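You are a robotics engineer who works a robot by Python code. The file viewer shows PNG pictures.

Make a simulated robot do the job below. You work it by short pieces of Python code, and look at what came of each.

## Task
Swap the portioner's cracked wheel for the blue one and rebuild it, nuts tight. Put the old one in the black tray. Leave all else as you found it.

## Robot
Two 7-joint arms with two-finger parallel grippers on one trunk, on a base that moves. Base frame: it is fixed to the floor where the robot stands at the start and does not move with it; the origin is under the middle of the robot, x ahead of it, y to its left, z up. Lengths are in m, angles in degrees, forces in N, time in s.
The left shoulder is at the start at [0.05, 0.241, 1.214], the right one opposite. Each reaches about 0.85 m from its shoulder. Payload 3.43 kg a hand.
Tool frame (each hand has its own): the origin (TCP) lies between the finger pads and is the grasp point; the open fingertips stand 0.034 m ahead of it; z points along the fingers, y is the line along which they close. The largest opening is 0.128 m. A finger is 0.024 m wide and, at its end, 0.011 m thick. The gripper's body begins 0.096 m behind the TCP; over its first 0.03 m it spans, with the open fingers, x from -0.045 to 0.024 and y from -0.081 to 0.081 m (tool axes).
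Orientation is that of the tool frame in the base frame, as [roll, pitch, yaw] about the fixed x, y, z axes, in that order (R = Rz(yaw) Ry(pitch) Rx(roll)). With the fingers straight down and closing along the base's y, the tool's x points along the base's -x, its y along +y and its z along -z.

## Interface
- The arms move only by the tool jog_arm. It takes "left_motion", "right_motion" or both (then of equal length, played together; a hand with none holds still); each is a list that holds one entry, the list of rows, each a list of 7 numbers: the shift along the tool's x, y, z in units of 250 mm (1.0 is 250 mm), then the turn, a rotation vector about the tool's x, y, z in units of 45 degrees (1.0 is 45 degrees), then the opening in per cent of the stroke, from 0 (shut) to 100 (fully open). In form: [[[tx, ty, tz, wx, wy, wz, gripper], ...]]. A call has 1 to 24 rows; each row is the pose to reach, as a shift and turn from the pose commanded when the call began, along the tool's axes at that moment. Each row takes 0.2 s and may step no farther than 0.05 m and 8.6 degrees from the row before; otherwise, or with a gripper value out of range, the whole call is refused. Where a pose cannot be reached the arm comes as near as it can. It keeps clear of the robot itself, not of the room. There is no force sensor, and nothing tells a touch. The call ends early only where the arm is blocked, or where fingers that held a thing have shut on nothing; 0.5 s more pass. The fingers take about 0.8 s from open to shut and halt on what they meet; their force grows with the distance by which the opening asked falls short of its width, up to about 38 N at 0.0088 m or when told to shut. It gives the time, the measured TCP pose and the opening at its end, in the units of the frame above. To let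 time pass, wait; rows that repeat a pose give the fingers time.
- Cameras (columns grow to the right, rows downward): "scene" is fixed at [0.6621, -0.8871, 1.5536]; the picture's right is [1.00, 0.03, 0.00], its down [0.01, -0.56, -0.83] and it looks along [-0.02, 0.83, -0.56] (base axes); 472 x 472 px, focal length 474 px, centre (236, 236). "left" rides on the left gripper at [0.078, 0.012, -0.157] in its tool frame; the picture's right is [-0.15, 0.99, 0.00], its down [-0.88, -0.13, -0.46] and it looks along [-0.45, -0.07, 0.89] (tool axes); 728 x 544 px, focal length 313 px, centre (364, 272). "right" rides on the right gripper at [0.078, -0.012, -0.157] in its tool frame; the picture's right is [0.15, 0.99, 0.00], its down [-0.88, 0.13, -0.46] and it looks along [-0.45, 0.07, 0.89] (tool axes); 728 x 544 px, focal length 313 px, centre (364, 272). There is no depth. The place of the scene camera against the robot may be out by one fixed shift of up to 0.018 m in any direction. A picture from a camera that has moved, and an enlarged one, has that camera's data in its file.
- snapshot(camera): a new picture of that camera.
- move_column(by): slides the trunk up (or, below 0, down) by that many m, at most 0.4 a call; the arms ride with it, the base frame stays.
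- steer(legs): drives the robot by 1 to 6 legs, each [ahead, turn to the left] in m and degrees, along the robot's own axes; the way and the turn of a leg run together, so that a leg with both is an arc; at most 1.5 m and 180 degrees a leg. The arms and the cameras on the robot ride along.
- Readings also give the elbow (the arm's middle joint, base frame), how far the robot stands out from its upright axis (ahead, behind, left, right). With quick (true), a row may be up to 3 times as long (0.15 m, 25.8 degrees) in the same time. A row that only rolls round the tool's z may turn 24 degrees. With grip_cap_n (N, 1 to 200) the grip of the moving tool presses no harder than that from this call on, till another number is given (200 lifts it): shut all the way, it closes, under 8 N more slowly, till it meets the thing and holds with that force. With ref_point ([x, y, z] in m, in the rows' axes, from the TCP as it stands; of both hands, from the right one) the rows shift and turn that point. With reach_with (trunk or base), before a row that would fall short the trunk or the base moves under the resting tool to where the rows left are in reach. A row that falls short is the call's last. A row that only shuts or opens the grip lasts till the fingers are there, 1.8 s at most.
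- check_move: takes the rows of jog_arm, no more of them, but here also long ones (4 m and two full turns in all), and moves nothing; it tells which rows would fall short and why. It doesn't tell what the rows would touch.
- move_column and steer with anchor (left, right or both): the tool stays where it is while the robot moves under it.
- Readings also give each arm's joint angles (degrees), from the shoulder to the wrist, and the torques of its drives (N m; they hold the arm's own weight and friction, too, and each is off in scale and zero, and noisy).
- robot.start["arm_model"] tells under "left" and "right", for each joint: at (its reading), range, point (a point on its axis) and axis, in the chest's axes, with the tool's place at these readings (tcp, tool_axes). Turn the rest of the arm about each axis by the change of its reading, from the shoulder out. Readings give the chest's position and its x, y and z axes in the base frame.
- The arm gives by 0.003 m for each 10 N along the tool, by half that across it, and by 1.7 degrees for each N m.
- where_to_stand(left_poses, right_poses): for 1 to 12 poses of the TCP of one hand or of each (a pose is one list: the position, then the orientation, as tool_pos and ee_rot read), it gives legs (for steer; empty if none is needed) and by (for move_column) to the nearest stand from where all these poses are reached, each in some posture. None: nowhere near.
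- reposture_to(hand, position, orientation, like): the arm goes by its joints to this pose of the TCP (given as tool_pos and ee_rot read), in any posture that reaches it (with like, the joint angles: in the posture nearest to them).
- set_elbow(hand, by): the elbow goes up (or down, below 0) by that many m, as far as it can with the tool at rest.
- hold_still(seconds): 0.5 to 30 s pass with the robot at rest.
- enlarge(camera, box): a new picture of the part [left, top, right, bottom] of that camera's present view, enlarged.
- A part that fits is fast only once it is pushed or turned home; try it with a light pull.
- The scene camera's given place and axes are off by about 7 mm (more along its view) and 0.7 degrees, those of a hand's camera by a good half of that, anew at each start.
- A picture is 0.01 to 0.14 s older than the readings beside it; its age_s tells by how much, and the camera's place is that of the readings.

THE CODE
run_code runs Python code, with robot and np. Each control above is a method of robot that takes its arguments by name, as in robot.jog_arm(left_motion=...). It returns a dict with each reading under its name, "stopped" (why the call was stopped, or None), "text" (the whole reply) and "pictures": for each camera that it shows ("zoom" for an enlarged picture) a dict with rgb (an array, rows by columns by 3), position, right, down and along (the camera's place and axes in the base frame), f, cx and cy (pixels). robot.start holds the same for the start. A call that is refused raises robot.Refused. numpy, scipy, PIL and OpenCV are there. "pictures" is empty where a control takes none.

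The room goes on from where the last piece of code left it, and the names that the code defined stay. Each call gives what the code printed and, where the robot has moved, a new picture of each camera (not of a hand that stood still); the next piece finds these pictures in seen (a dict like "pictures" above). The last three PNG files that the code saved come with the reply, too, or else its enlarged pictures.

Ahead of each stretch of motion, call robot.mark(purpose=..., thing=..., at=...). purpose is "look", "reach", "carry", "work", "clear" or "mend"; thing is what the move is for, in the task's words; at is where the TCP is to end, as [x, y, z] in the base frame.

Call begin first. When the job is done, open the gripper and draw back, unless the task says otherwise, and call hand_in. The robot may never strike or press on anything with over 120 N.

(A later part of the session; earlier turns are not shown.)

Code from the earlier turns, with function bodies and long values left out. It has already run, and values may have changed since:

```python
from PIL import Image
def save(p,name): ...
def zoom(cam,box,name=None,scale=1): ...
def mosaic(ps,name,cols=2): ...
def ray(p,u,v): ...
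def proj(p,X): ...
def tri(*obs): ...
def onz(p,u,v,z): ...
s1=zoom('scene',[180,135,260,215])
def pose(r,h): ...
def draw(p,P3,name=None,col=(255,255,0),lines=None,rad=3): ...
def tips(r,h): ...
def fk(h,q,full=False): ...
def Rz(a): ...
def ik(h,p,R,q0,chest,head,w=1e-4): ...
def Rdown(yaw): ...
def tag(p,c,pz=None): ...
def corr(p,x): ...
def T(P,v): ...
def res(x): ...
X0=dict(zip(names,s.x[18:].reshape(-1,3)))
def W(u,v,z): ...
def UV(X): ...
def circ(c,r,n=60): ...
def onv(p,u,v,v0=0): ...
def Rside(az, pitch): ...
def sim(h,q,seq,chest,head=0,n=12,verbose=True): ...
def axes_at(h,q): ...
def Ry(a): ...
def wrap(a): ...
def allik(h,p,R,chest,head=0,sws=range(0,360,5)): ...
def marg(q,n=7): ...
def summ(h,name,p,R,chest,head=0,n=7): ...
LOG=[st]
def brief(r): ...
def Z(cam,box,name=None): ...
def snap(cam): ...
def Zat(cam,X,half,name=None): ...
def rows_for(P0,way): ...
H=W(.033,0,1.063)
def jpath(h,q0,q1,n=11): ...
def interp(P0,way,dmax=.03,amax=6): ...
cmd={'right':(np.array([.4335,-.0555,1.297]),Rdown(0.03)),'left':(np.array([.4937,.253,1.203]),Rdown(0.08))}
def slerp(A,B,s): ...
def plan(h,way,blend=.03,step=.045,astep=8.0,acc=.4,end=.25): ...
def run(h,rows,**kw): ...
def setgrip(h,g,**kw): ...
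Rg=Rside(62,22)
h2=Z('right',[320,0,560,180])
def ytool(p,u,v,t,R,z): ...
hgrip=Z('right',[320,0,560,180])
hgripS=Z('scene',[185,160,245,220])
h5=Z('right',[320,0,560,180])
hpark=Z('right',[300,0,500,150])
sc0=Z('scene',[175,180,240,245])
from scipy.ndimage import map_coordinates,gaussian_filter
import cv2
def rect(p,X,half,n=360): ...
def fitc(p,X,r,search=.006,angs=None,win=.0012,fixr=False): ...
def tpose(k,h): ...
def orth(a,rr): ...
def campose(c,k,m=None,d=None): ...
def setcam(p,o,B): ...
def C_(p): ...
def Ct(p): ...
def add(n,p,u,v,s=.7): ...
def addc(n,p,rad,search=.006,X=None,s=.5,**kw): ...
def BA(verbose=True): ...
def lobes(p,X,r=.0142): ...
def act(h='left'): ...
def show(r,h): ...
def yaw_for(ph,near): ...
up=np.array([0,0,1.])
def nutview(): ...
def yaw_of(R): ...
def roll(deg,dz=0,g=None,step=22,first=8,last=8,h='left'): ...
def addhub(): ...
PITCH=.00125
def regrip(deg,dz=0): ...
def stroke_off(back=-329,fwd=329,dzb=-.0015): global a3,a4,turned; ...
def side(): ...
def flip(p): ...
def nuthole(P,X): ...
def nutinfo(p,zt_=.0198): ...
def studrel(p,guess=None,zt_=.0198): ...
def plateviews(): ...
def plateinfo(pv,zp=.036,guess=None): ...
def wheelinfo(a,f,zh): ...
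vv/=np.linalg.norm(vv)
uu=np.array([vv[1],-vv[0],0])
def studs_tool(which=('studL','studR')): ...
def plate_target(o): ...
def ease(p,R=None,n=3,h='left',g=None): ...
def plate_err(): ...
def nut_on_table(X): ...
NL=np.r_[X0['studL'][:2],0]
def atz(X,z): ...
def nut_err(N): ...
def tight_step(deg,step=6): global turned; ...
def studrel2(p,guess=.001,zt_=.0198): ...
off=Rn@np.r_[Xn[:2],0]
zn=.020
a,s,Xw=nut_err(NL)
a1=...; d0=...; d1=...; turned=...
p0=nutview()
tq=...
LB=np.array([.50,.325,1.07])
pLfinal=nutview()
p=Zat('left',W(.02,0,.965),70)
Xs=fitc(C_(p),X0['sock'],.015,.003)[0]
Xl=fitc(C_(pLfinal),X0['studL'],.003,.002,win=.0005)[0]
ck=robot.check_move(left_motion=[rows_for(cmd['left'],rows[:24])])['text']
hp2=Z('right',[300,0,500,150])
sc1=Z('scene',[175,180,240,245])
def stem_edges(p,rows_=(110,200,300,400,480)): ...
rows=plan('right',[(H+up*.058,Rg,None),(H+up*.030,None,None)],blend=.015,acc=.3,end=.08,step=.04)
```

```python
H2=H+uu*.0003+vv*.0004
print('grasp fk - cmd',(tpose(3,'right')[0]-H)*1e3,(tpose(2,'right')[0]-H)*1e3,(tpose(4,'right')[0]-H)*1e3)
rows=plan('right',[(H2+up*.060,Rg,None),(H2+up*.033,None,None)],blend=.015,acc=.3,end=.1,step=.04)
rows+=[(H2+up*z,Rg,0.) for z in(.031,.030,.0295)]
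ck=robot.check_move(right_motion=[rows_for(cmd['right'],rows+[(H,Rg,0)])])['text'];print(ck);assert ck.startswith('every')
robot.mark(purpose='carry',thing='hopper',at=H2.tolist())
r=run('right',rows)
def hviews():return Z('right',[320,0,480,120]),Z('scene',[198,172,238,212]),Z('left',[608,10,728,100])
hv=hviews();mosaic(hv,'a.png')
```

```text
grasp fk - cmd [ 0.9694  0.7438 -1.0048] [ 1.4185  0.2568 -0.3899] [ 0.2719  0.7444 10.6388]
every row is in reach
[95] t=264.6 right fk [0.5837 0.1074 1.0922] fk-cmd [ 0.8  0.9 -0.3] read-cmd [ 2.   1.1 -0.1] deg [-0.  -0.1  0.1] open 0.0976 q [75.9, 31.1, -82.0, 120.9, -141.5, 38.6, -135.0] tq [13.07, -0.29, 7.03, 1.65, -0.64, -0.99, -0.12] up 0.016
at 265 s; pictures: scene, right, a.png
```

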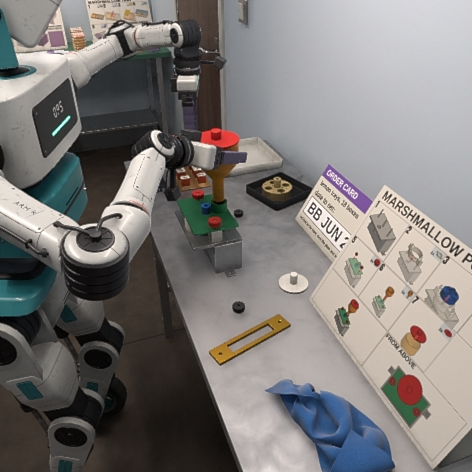

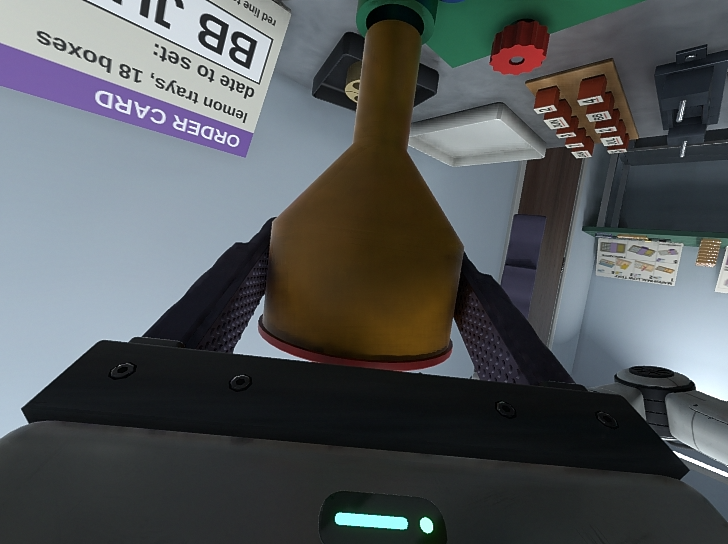

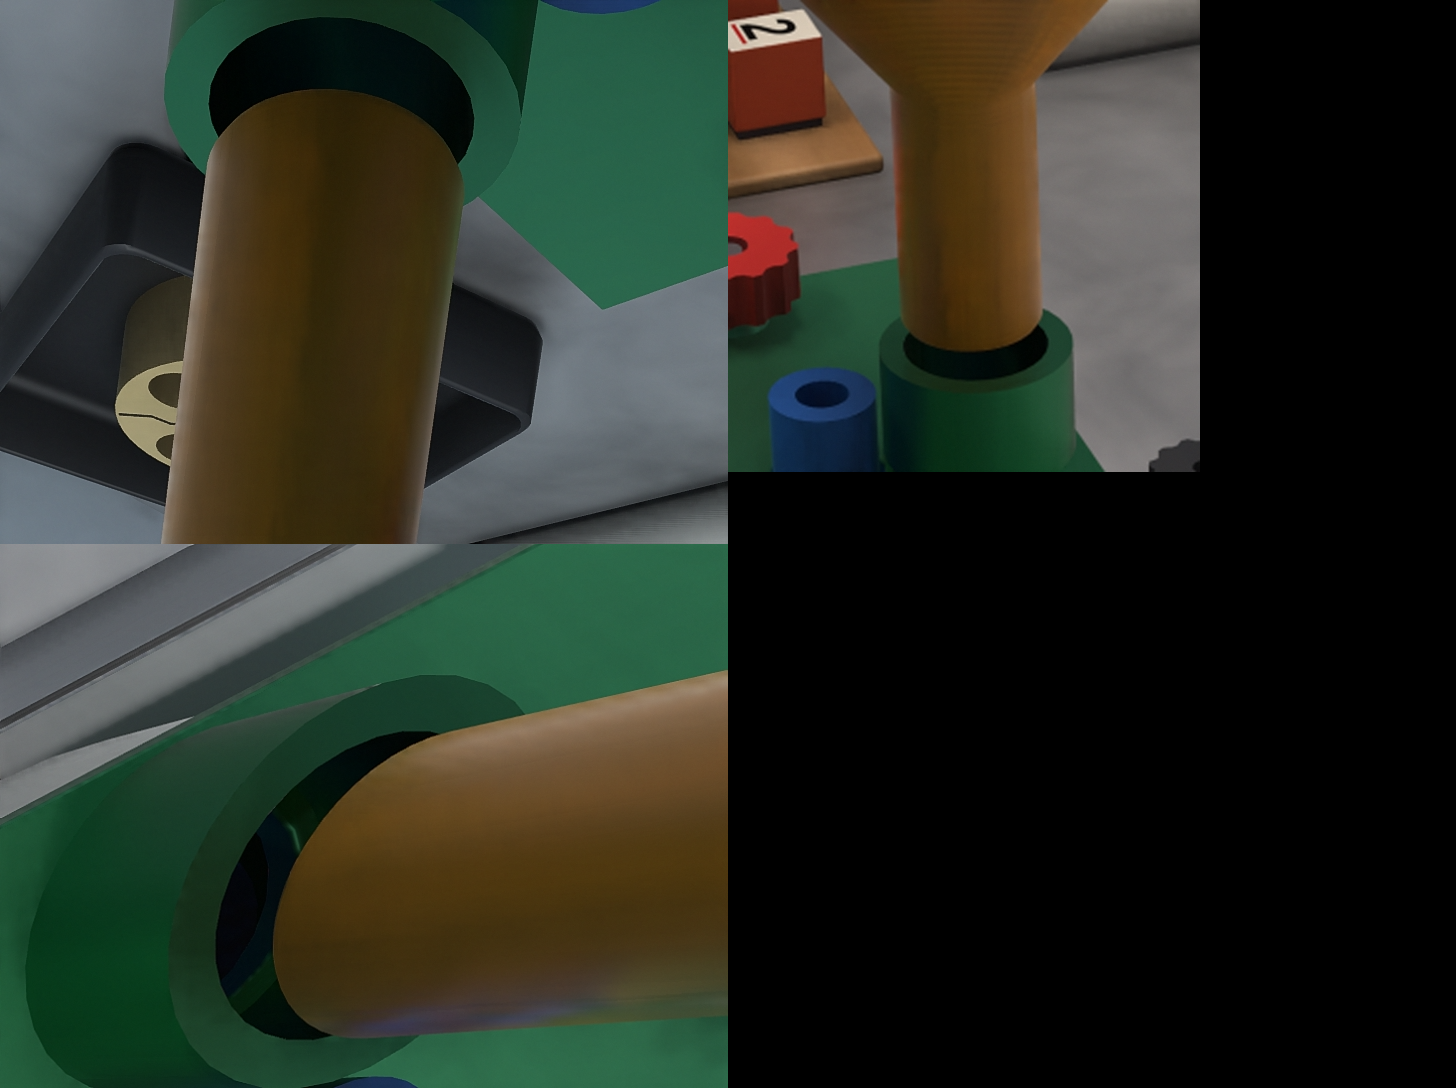

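```python
def stem_err(hv,zb):
    obs=[]
    for p in hv:
        P=C_(p);d=P['position']-X0['sock'];az=np.degrees(np.arctan2(d[1],d[0]));A=az+np.arange(-78,79,3)
        Xs,rs,es=fitc(P,X0['sock'],.0149,.002,angs=A,win=.0006,fixr=True)
        Xb,rb,eb=fitc(P,np.r_[Xs[:2],zb],.0142,.002,angs=A,win=.0006)
        print(p['cam'],'sock',UV(Xs),round(es,3),'stem-sock',((Xb-Xs)*1e3).round(2),round(rb*1e3,2),round(eb,3))
        uv=proj(P,Xb);P=dict(P);P['position']=P['position']-Xs;obs.append((P,*uv))
    X,res_=tri(*obs);print('stem - socket mm',(X*1e3).round(2),(res_*1e3).round(2));return X
eS=stem_err(hv,.9722)
```

```text
right sock [0.0337 0.0008 0.9662] 0.02 stem-sock [-0.32  0.32  6.03] 13.86 0.029
scene sock [0.0334 0.0005 0.9662] 0.028 stem-sock [-0.63  0.1   6.03] 13.7 0.026
left sock [0.0337 0.0011 0.9662] 0.021 stem-sock [-0.62 -1.51  6.03] 14.52 0.027
stem - socket mm [-0.67 -0.86  6.71] [0.19 0.16 0.08]
at 265 s; pictures: none, as the robot has not moved
```

```python
def stem_err(hv,zb,rad=.0141):
    obs=[]
    for p in hv:
        P=C_(p);d=P['position']-X0['sock'];az=np.degrees(np.arctan2(d[1],d[0]));A=az+np.arange(-70,71,3)
        Xs,rs,es=fitc(P,X0['sock'],.0149,.002,angs=A,win=.0006,fixr=True)
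        Xb,rb,eb=fitc(P,np.r_[Xs[:2],zb],rad,.002,angs=A,win=.0006,fixr=True)
        print('  ',p['cam'],round(es,3),'stem-sock',((Xb-Xs)*1e3).round(2),round(eb,3))
        uv=proj(P,Xb);P=dict(P);P['position']=P['position']-Xs;obs.append((P,*uv))
    X,res_=tri(*obs);print('stem - socket mm',(X*1e3).round(2),(res_*1e3).round(2));return X
for rad in(.0138,.0143,.014):eS=stem_err(hv,.9728,rad)
```

```text
right 0.019 stem-sock [-0.72 -0.53  6.63] 0.034
   scene 0.031 stem-sock [-0.56 -0.82  6.63] 0.034
   left 0.015 stem-sock [-0.67 -0.25  6.63] 0.053
stem - socket mm [-0.63 -0.38  6.46] [0.06 0.07 0.04]
   right 0.019 stem-sock [-0.52 -0.01  6.63] 0.086
   scene 0.031 stem-sock [-0.61 -0.26  6.63] 0.074
   left 0.015 stem-sock [-0.64 -0.8   6.63] 0.022
stem - socket mm [-0.65 -0.53  6.89] [0.11 0.11 0.04]
   right 0.019 stem-sock [-0.64 -0.32  6.63] 0.055
   scene 0.031 stem-sock [-0.6  -0.6   6.63] 0.049
   left 0.015 stem-sock [-0.67 -0.47  6.63] 0.042
stem - socket mm [-0.65 -0.45  6.63] [0.08 0.09 0.03]
at 265 s; pictures: none, as the robot has not moved
```

```python
H3=H2+[.0006,.0006,0]
robot.mark(purpose='work',thing='hopper',at=H3.tolist())
r=run('right',ease(H3+up*.0255,h='right'));hv=hviews();eS=stem_err(hv,.9688,.014)
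if np.linalg.norm(eS[:2])<.0006:
    r=run('right',plan('right',[(H3+up*.016,None,None)],step=.003,acc=.5,end=.5));hv=hviews()
    if act('right')[0][2]-cmd['right'][0][2]<.0015:
        r=run('right',plan('right',[(H3-up*.001,None,None)],step=.005,acc=.5,end=.4));hv=hviews()
hq=Z('right',[320,0,560,180]);hs=Z('scene',[185,160,245,220])
mosaic([hq,hgrip,hs,hgripS],'a.png');mosaic(hv,'b.png')
```

```text
[96] t=265.4 right fk [0.583  0.1075 1.0877] fk-cmd [-0.5  0.5 -0.8] read-cmd [-0.8 -0.6 -0.8] deg [-0.  -0.2  0.1] open 0.0976 q [75.2, 31.1, -82.2, 120.9, -142.4, 38.4, -134.9] tq [12.46, -0.54, 7.43, 1.7, -0.76, -1.06, -0.08] up 0.016 
   right 0.018 stem-sock [-1.27 -0.82  2.63] 0.064
   scene 0.028 stem-sock [-0.93 -1.01  2.63] 0.058
   left 0.075 stem-sock [0.41 2.75 2.63] 0.071
stem - socket mm [-0.31  1.45  1.16] [0.08 0.81 0.77]
at 265 s; pictures: scene, right, a.png, b.png
```

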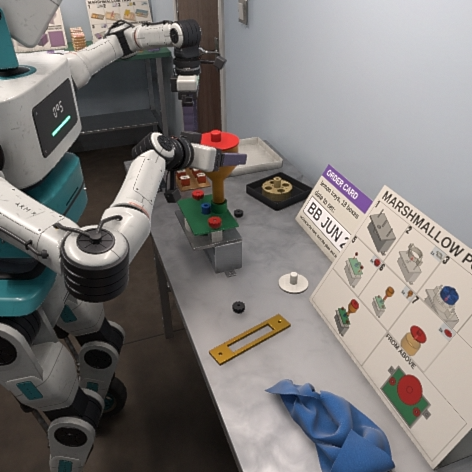

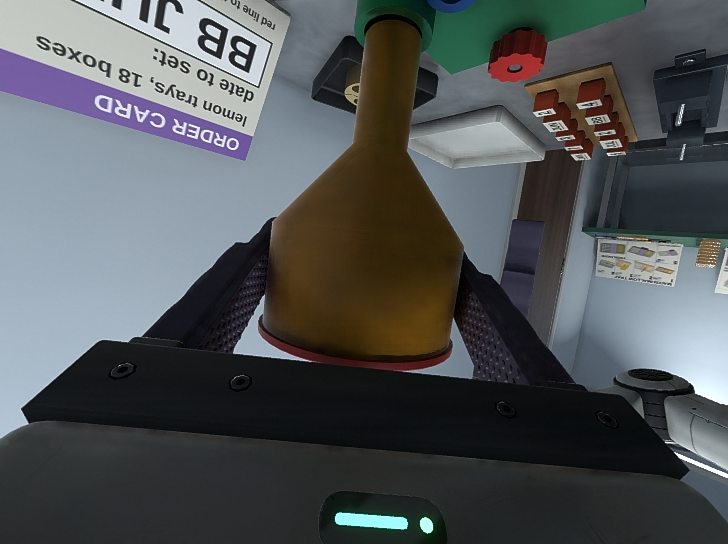

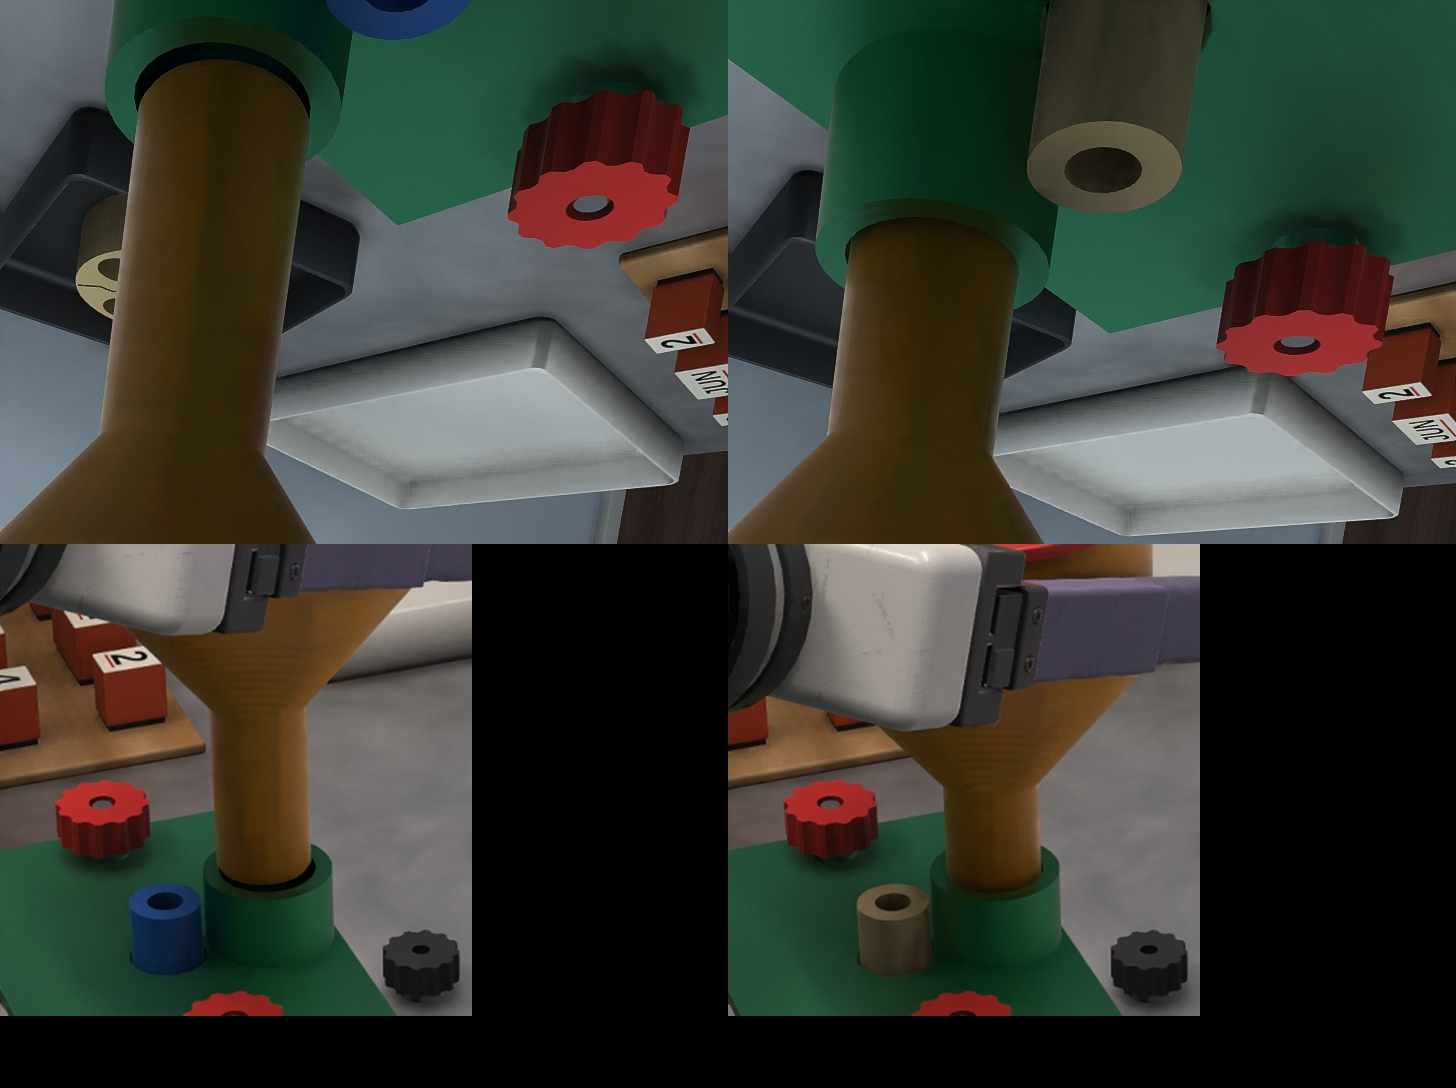

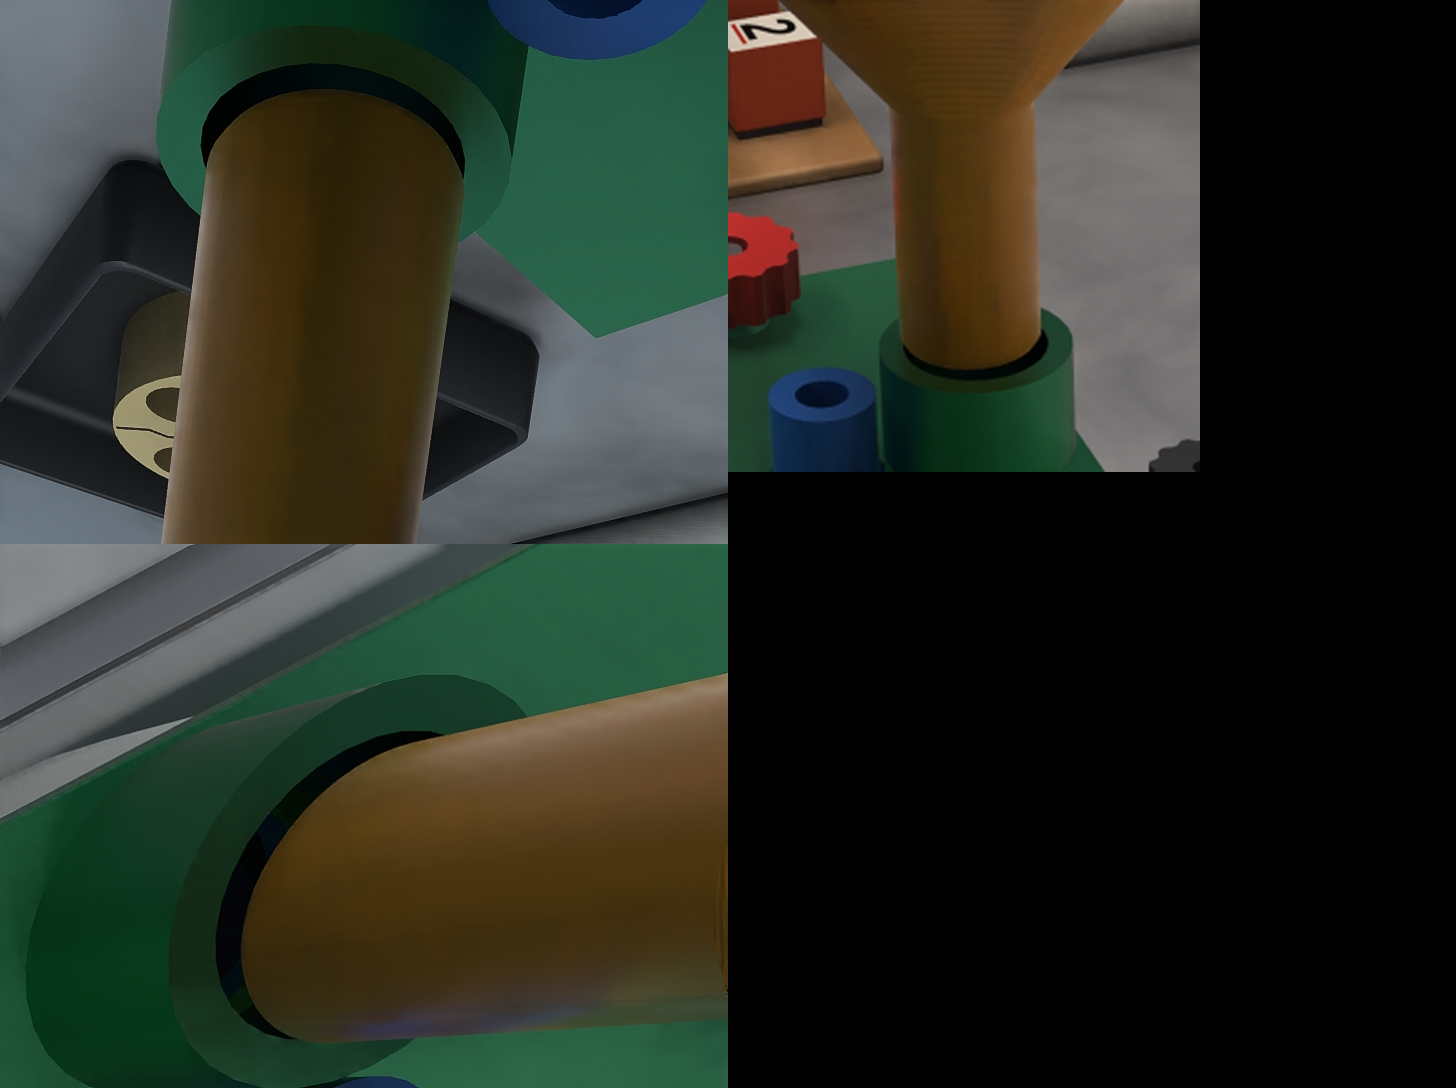

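```python
def stem_err(hv,zb,rad=.014):
    obs=[]
    for p in hv:
        P=C_(p);d=P['position']-X0['sock'];az=np.degrees(np.arctan2(d[1],d[0]));A=az+np.arange(-66,67,3)
        im=np.asarray(p['rgb']).astype(float);G=dict(P);G['rgb']=np.repeat(np.clip(im[...,1]-im[...,0],0,30)[...,None],3,2);O=dict(P);O['rgb']=np.repeat(np.clip(im[...,0]-im[...,1],0,20)[...,None],3,2)
        Xs,rs,es=fitc(G,X0['sock'],.0149,.002,angs=A,win=.0006,fixr=True)
        Xb,rb,eb=fitc(O,np.r_[Xs[:2],zb],rad,.002,angs=A,win=.0006,fixr=True)
        print('  ',p['cam'],round(es,3),'stem-sock',((Xb-Xs)*1e3).round(2),round(eb,3))
        uv=proj(P,Xb);P=dict(P);P['position']=P['position']-Xs;obs.append((P,*uv))
    X,res_=tri(*obs);print('stem - socket mm',(X*1e3).round(2),(res_*1e3).round(2));return X
eS=stem_err(hv,.9684);assert np.linalg.norm(eS[:2]-[-.001,-.0003])<.0005
H3=H3-np.r_[eS[:2],0]*.85
r=run('right',ease(H3+up*.0253,h='right',n=2));hv=hviews();eS=stem_err(hv,.9682)
if np.linalg.norm(eS[:2])<.0006:
    r=run('right',plan('right',[(H3+up*.016,None,None)],step=.003,acc=.5,end=.5));hv=hviews()
    if act('right')[0][2]-cmd['right'][0][2]<.001:
        r=run('right',plan('right',[(H3-up*.001,None,None)],step=.005,acc=.5,end=.4));hv=hviews()
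hq=Z('right',[320,0,560,180]);hs=Z('scene',[185,160,245,220])
mosaic([hq,hgrip,hs,hgripS],'a.png');mosaic(hv,'b.png')
```

```text
right 0.021 stem-sock [-0.82 -0.11  2.23] 0.127
   scene 0.081 stem-sock [-0.73 -0.06  2.23] 0.062
   left 0.024 stem-sock [-0.82 -0.56  2.23] 0.048
stem - socket mm [-0.82 -0.36  2.4 ] [0.11 0.11 0.05]
[97] t=266.0 right fk [0.5843 0.1074 1.0885] fk-cmd [ 0.1 -0.   0.2] read-cmd [ 0.5 -0.6  0.5] deg [-0.1 -0.2  0.1] open 0.0976 q [75.4, 31.1, -82.2, 120.7, -142.1, 38.3, -135.1] tq [13.21, -1.54, 6.95, 1.78, -0.6, -0.99, -0.1] up 0.016 
   right 0.019 stem-sock [1.04 1.21 2.03] 0.083
   scene 0.053 stem-sock [0.46 1.34 2.03] 0.052
   left 0.021 stem-sock [ 0.39 -1.35  2.03] 0.05
stem - socket mm [ 0.43 -0.42  3.09] [0.12 0.18 0.09]
at 266 s; pictures: scene, a.png, b.png
```

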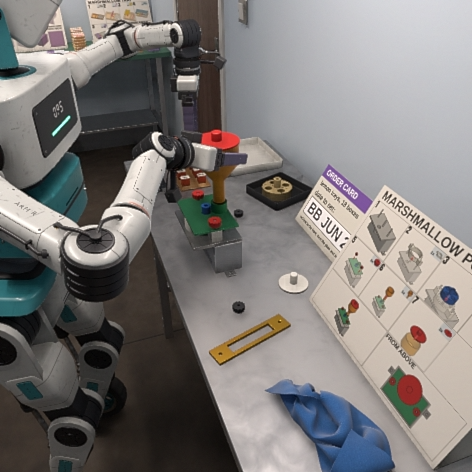

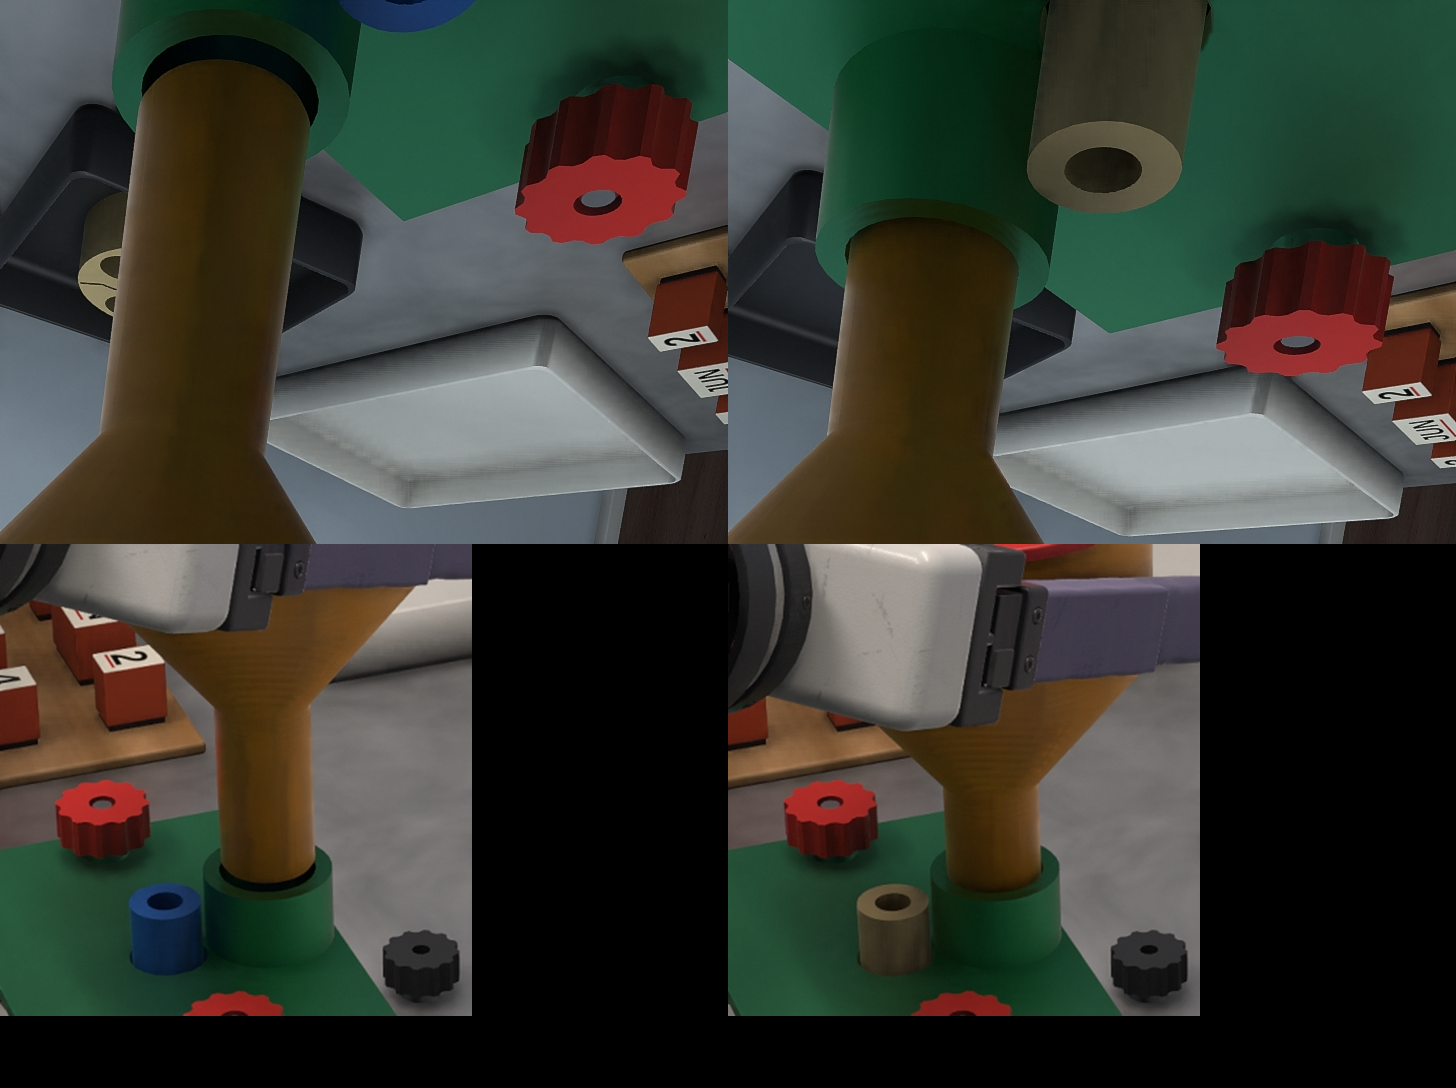

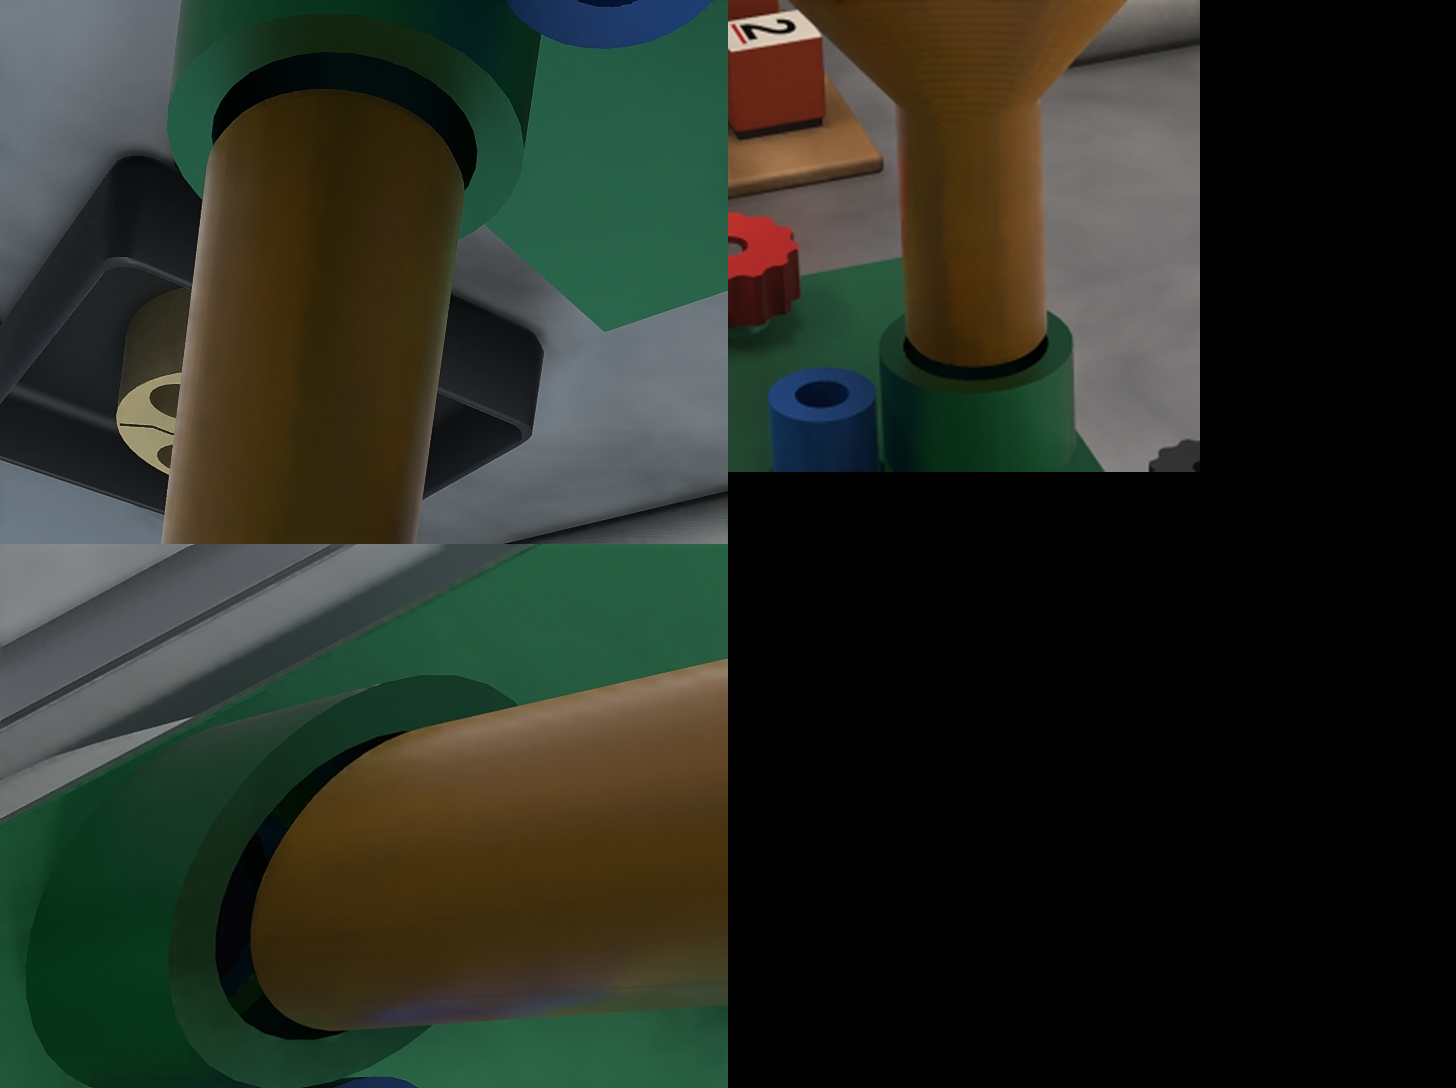

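```python
r=run('right',plan('right',[(H3+up*.017,None,None)],step=.003,acc=.5,end=.5));hv=hviews()
if act('right')[0][2]-cmd['right'][0][2]<.001:
    r=run('right',plan('right',[(H3-up*.002,None,None)],step=.005,acc=.5,end=.4));hv=hviews()
hq=Z('right',[320,0,560,180]);hs=Z('scene',[185,160,245,220])
mosaic([hq,hgrip,hs,hgripS],'a.png')
```

```text
[98] t=267.3 right fk [0.5845 0.1085 1.08  ] fk-cmd [0.3 1.1 0. ] read-cmd [0.7 1.6 0.6] deg [-0.1 -0.3  0.1] open 0.0976 q [74.2, 30.9, -82.6, 120.3, -143.6, 37.8, -135.1] tq [13.03, -1.14, 7.31, 2.46, -0.7, -0.87, -0.04] up 0.016 
[99] t=268.6 right fk [0.5842 0.1081 1.0613] fk-cmd [-0.   0.8  0.3] read-cmd [-0.2  0.2  1.6] deg [ 0.  -0.1  0.1] open 0.0976 q [71.3, 31.0, -83.2, 119.7, -146.6, 36.6, -135.1] tq [11.25, -0.81, 5.97, 2.57, -0.47, -0.48, -0.08] up 0.016
at 269 s; pictures: scene, right, a.png
```

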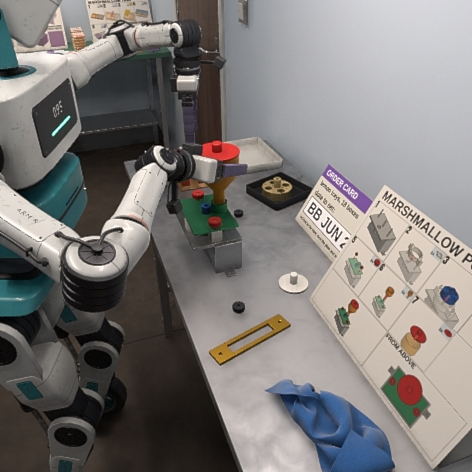

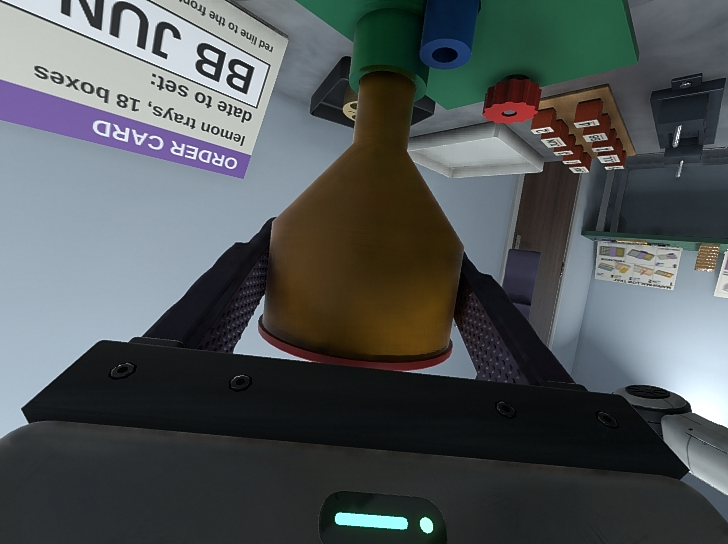

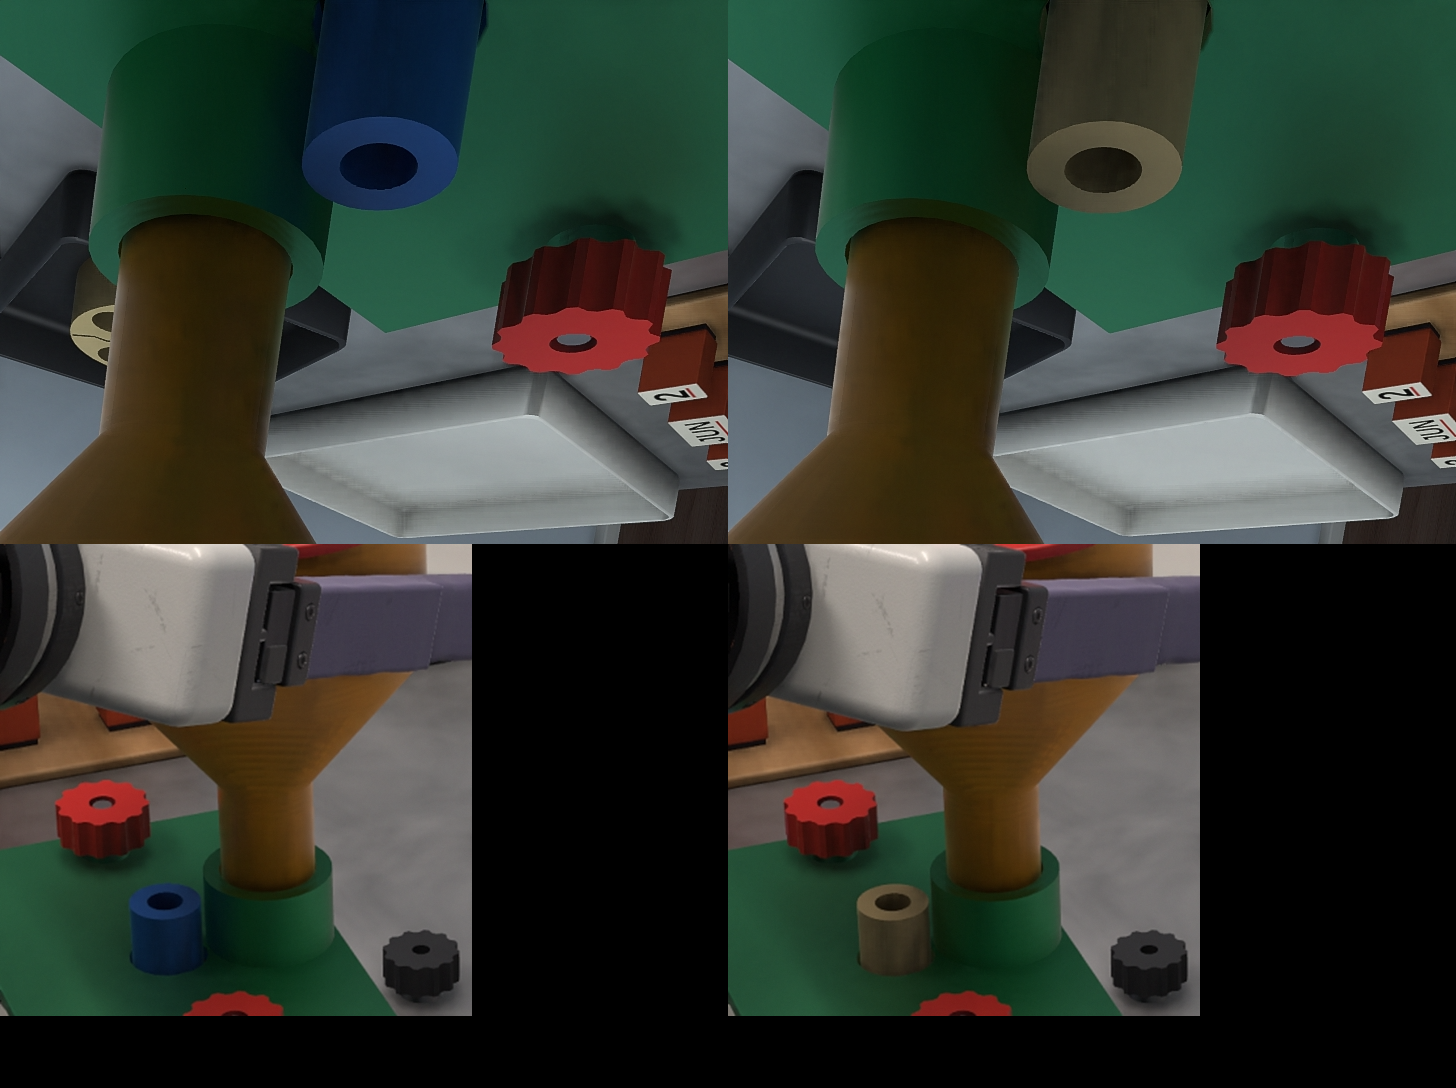

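```python
r=run('right',ease(H3-up*.005,h='right',n=2));hq1=Z('right',[320,0,560,180]);hs1=Z('scene',[185,160,245,220])
r=run('right',ease(H3+up*.0012,h='right',n=3));hq2=Z('right',[320,0,560,180]);hs2=Z('scene',[185,160,245,220])
def hubrow(p):
    X=fitc(C_(p),X0['hub'],.0055,.004)[0];return proj(C_(p),X).round(1)
print('hub in picture: start',hubrow(h2),hubrow(hgrip),'seat',hubrow(hq),'pressed',hubrow(hq1),'pulled',hubrow(hq2))
mosaic([hq1,hq2,h2,hgrip],'a.png')
```

```text
[100] t=269.2 right fk [0.5848 0.1071 1.0616] fk-cmd [ 0.6 -0.3  3.6] read-cmd [ 1.1 -0.2  4. ] deg [ 0.4 -0.1  0.1] open 0.0976 q [71.1, 31.3, -83.1, 119.7, -146.7, 36.1, -135.1] tq [10.2, -0.26, 3.04, 1.61, 0.37, 0.22, -0.13] up 0.016 
[101] t=270.0 right fk [0.5838 0.1076 1.0631] fk-cmd [-0.4  0.3 -1.1] read-cmd [ 0.8 -1.6 -0.8] deg [-0.   0.3  0.1] open 0.0976 q [71.8, 31.1, -83.2, 119.8, -145.7, 36.7, -135.1] tq [13.37, -0.46, 7.22, 2.78, -0.63, -0.97, -0.09] up 0.016 
hub in picture: start [375.3 172.8] [374.8 171. ] seat [378.4 167.4] pressed [378.5 168.6] pulled [373.3 160.5]
at 270 s; pictures: scene, a.png
```

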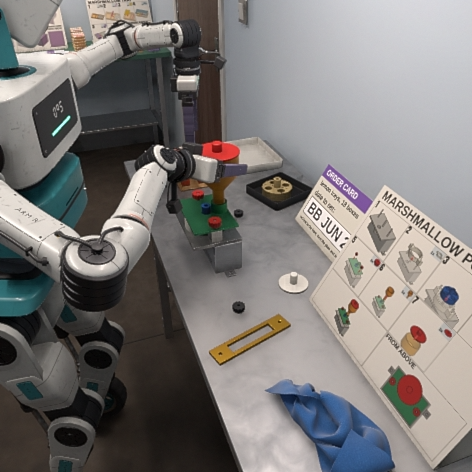

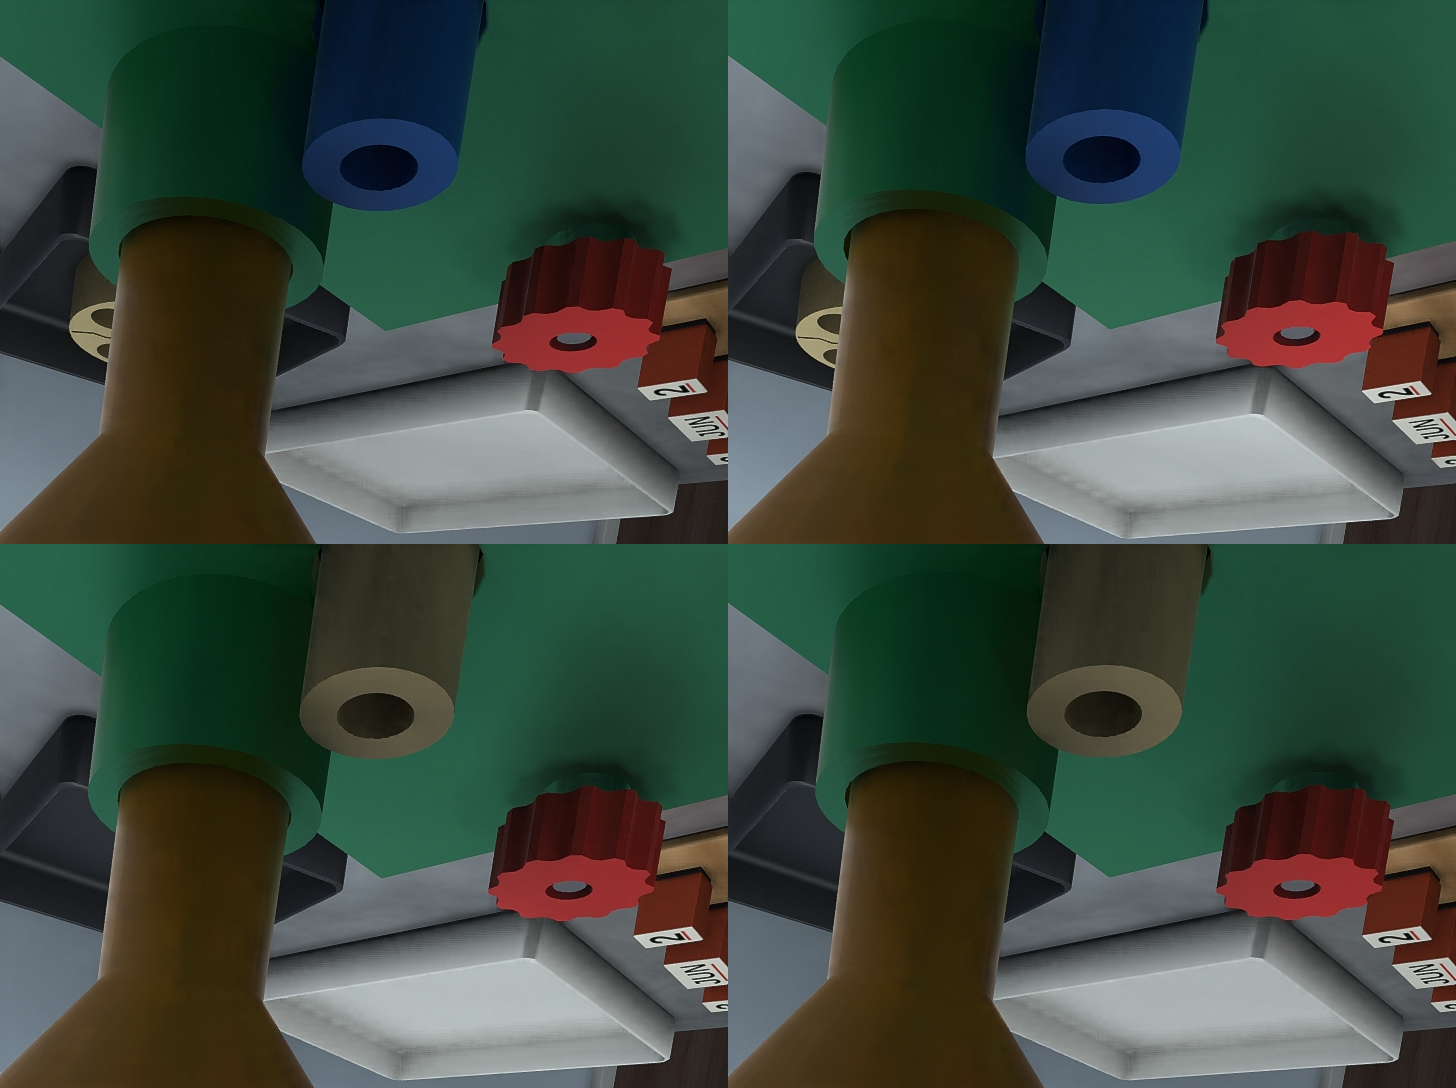

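```python
def crop(p,b,s):
    im=Image.fromarray(np.asarray(p['rgb']).astype(np.uint8)).crop(b);im=im.resize((im.width*s,im.height*s),Image.BICUBIC)
    return dict(rgb=np.clip(np.array(im).astype(float)*2.2,0,255))
mosaic([crop(p,(80,185,330,310),3) for p in(h2,hgrip,hq1,hq2)],'a.png')
def edge_x(p,v,u0,u1):
    im=gaussian_filter(np.asarray(p['rgb']).astype(float),(1,.8,0));g=np.linalg.norm(np.gradient(im[v,u0:u1],axis=0),axis=-1);w=np.maximum(g-.6*g.max(),0);return u0+(w*np.arange(u1-u0)).sum()/w.sum()
for n,p in(('start',h2),('gripped',hgrip),('lift',h5),('seat',hq),('pressed',hq1),('pulled',hq2)):
    if n=='lift':continue
    print(n,'socket left edge',round(edge_x(p,200,80,104),2),'stem left',round(edge_x(p,320,104,125),2),'stem right',round(edge_x(p,350,268,290),2),'cone',round(edge_x(p,500,20,60),2),round(edge_x(p,500,275,310),2))
# hopper height from the fixed scene camera, and the right camera's place from hub, nut and socket
def shift(pa,pb,b):
    A=cv2.cvtColor(np.asarray(pa['rgb']).astype(np.uint8),cv2.COLOR_RGB2GRAY).astype(np.float32);B=cv2.cvtColor(np.asarray(pb['rgb']).astype(np.uint8),cv2.COLOR_RGB2GRAY).astype(np.float32)
    M=np.array([[1,0,b[0]],[0,1,b[1]]],np.float32);_,M=cv2.findTransformECC(A[b[1]:b[3],b[0]:b[2]],B,M,cv2.MOTION_TRANSLATION);return (M[:,2]-b[:2]).round(2)
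print('scene shift of the hand (px, 3.3 px per mm)',shift(hgripS,hs1,(250,20,430,140)))
for n,p in(('gripped',hgrip),('seat',hq),('pressed',hq1),('pulled',hq2)):
    print(n,'nut',shift(hgrip,p,(490,250,660,380)),'tray corner',shift(hgrip,p,(480,390,620,480)),'black tray',shift(hgrip,p,(20,160,88,230)),'fk z',tpose(p['k'],'right')[0].round(4))
```

```text
start socket left edge 92.59 stem left 111.13 stem right 277.99 cone 31.62 287.35
gripped socket left edge 91.55 stem left 112.4 stem right 279.53 cone 33.02 289.55
seat socket left edge 92.52 stem left 112.2 stem right 279.39 cone 32.1 289.65
pressed socket left edge 93.01 stem left 112.21 stem right 279.38 cone 32.11 289.67
pulled socket left edge 89.33 stem left 112.21 stem right 279.4 cone 32.14 290.86
scene shift of the hand (px, 3.3 px per mm) [ 0.36 -1.54]
gripped nut [0.03 0.  ] tray corner [-0.02  0.01] black tray [-0.03  0.01] fk z [0.5837 0.1067 1.062 ]
seat nut [ 3.86 -2.08] tray corner [2.86 0.37] black tray [ 2.2  -0.32] fk z [0.5842 0.1081 1.0613]
pressed nut [ 3.75 -3.48] tray corner [ 2.79 -4.38] black tray [ 1.27 -4.21] fk z [0.5848 0.1071 1.0616]
pulled nut [-0.7  -8.93] tray corner [-0.34 -0.52] black tray [-1.06  2.13] fk z [0.5838 0.1076 1.0631]
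at 270 s; pictures: a.png
```

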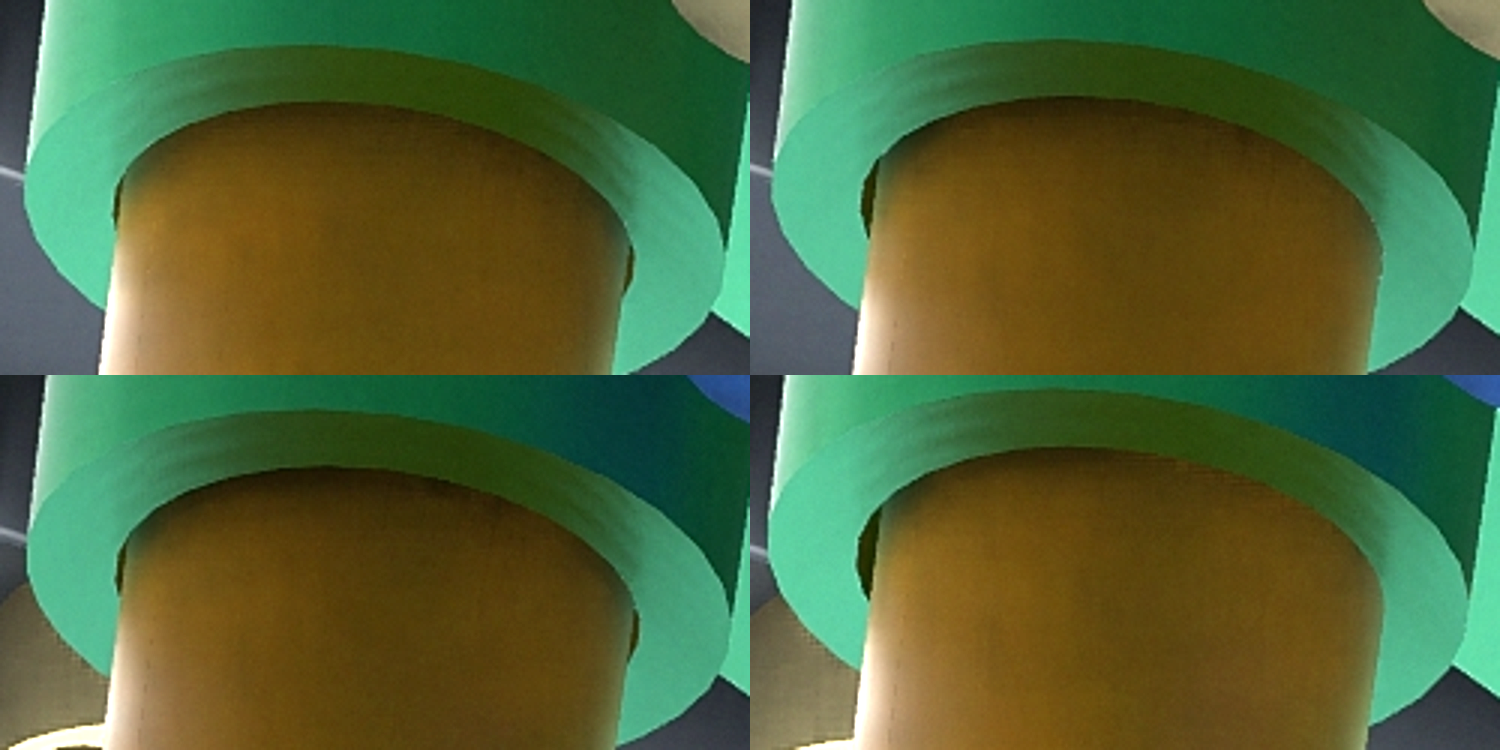

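```python
def stem_lat(p,zs=(.972,.978,.984,.990)):
    P=C_(p);d=P['position']-X0['sock'];az=np.degrees(np.arctan2(d[1],d[0]));A=az+np.arange(-80,81,2)
    im=np.asarray(p['rgb']).astype(float);G=dict(P);G['rgb']=np.repeat(np.clip(im[...,1]-im[...,0],0,30)[...,None],3,2)
    Xs,rs,es=fitc(G,X0['sock'],.0149,.002,angs=A,win=.0006,fixr=True)
    n=np.array([-d[1],d[0],0]);n/=np.linalg.norm(n);g=gaussian_filter(im,(.8,.8,0));out=[]
    for z in zs:
        e=[]
        for sg in(-1,1):
            ss=sg*np.linspace(.0128,.0158,121);acc=0
            for dz in np.linspace(-.002,.002,9):
                uv=proj(P,np.r_[Xs[:2],z+dz]+ss[:,None]*n);S=np.stack([map_coordinates(g[...,c],[uv[:,1]-.5,uv[:,0]-.5],order=1) for c in range(3)],-1);acc=acc+np.linalg.norm(np.gradient(S,axis=0),axis=-1)
            w=np.maximum(acc-.7*acc.max(),0);e.append((w*ss).sum()/w.sum())
        out.append(((e[0]+e[1])/2*1e3,(e[1]-e[0])/2*1e3))
    return np.array(out).T.round(2)
for n,p in(('start',h2),('gripped',hgrip),('lift',h5),('seat',hq),('seat2',hv[0]),('pressed',hq1),('pulled',hq2),('S start',s1),('S gripped',hgripS),('S seat',hs),('S pressed',hs1),('S pulled',hs2),('L seat',hv[2])):
    o=stem_lat(p);print(f'{n:10s} offset',o[0],'radius',o[1])
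```

```text
start      offset [0.06 0.05 0.07 0.04] radius [14.72 14.74 14.72 14.73]
gripped    offset [-0.31 -0.33 -0.3  -0.34] radius [14.62 14.62 14.6  14.61]
lift       offset [-0.67 -0.67 -0.68 -0.68] radius [14.61 14.61 14.61 14.61]
seat       offset [-0.09 -0.11 -0.11 -0.11] radius [14.43 14.43 14.42 14.38]
code73:13: RuntimeWarning: invalid value encountered in scalar divide
  w=np.maximum(acc-.7*acc.max(),0);e.append((w*ss).sum()/w.sum())
seat2      offset [-0.08 -0.11   nan   nan] radius [14.42 14.42   nan   nan]
pressed    offset [ 0.03  0.02  0.07 -0.1 ] radius [14.5  14.51 14.48 14.37]
pulled     offset [-0.43 -0.42 -0.39 -0.37] radius [14.59 14.6  14.58 14.59]
S start    offset [-0.02 -0.35 -0.34 -0.4 ] radius [14.64 14.28 14.12 14.13]
S gripped  offset [-0.29 -0.51 -0.47 -0.39] radius [14.59 14.16 14.25 14.31]
S seat     offset [ 0.15 -0.08 -0.17 -0.09] radius [14.56 14.12 14.13 14.27]
S pressed  offset [ 0.11 -0.18 -0.18 -0.17] radius [14.59 14.14 14.19 14.27]
S pulled   offset [-0.52 -0.62 -0.56 -0.57] radius [14.6  14.23 14.31 14.32]
L seat     offset [-0.09 -0.08 -0.07 -0.06] radius [14.56 14.56 14.56 14.34]
at 270 s; pictures: none, as the robot has not moved
```

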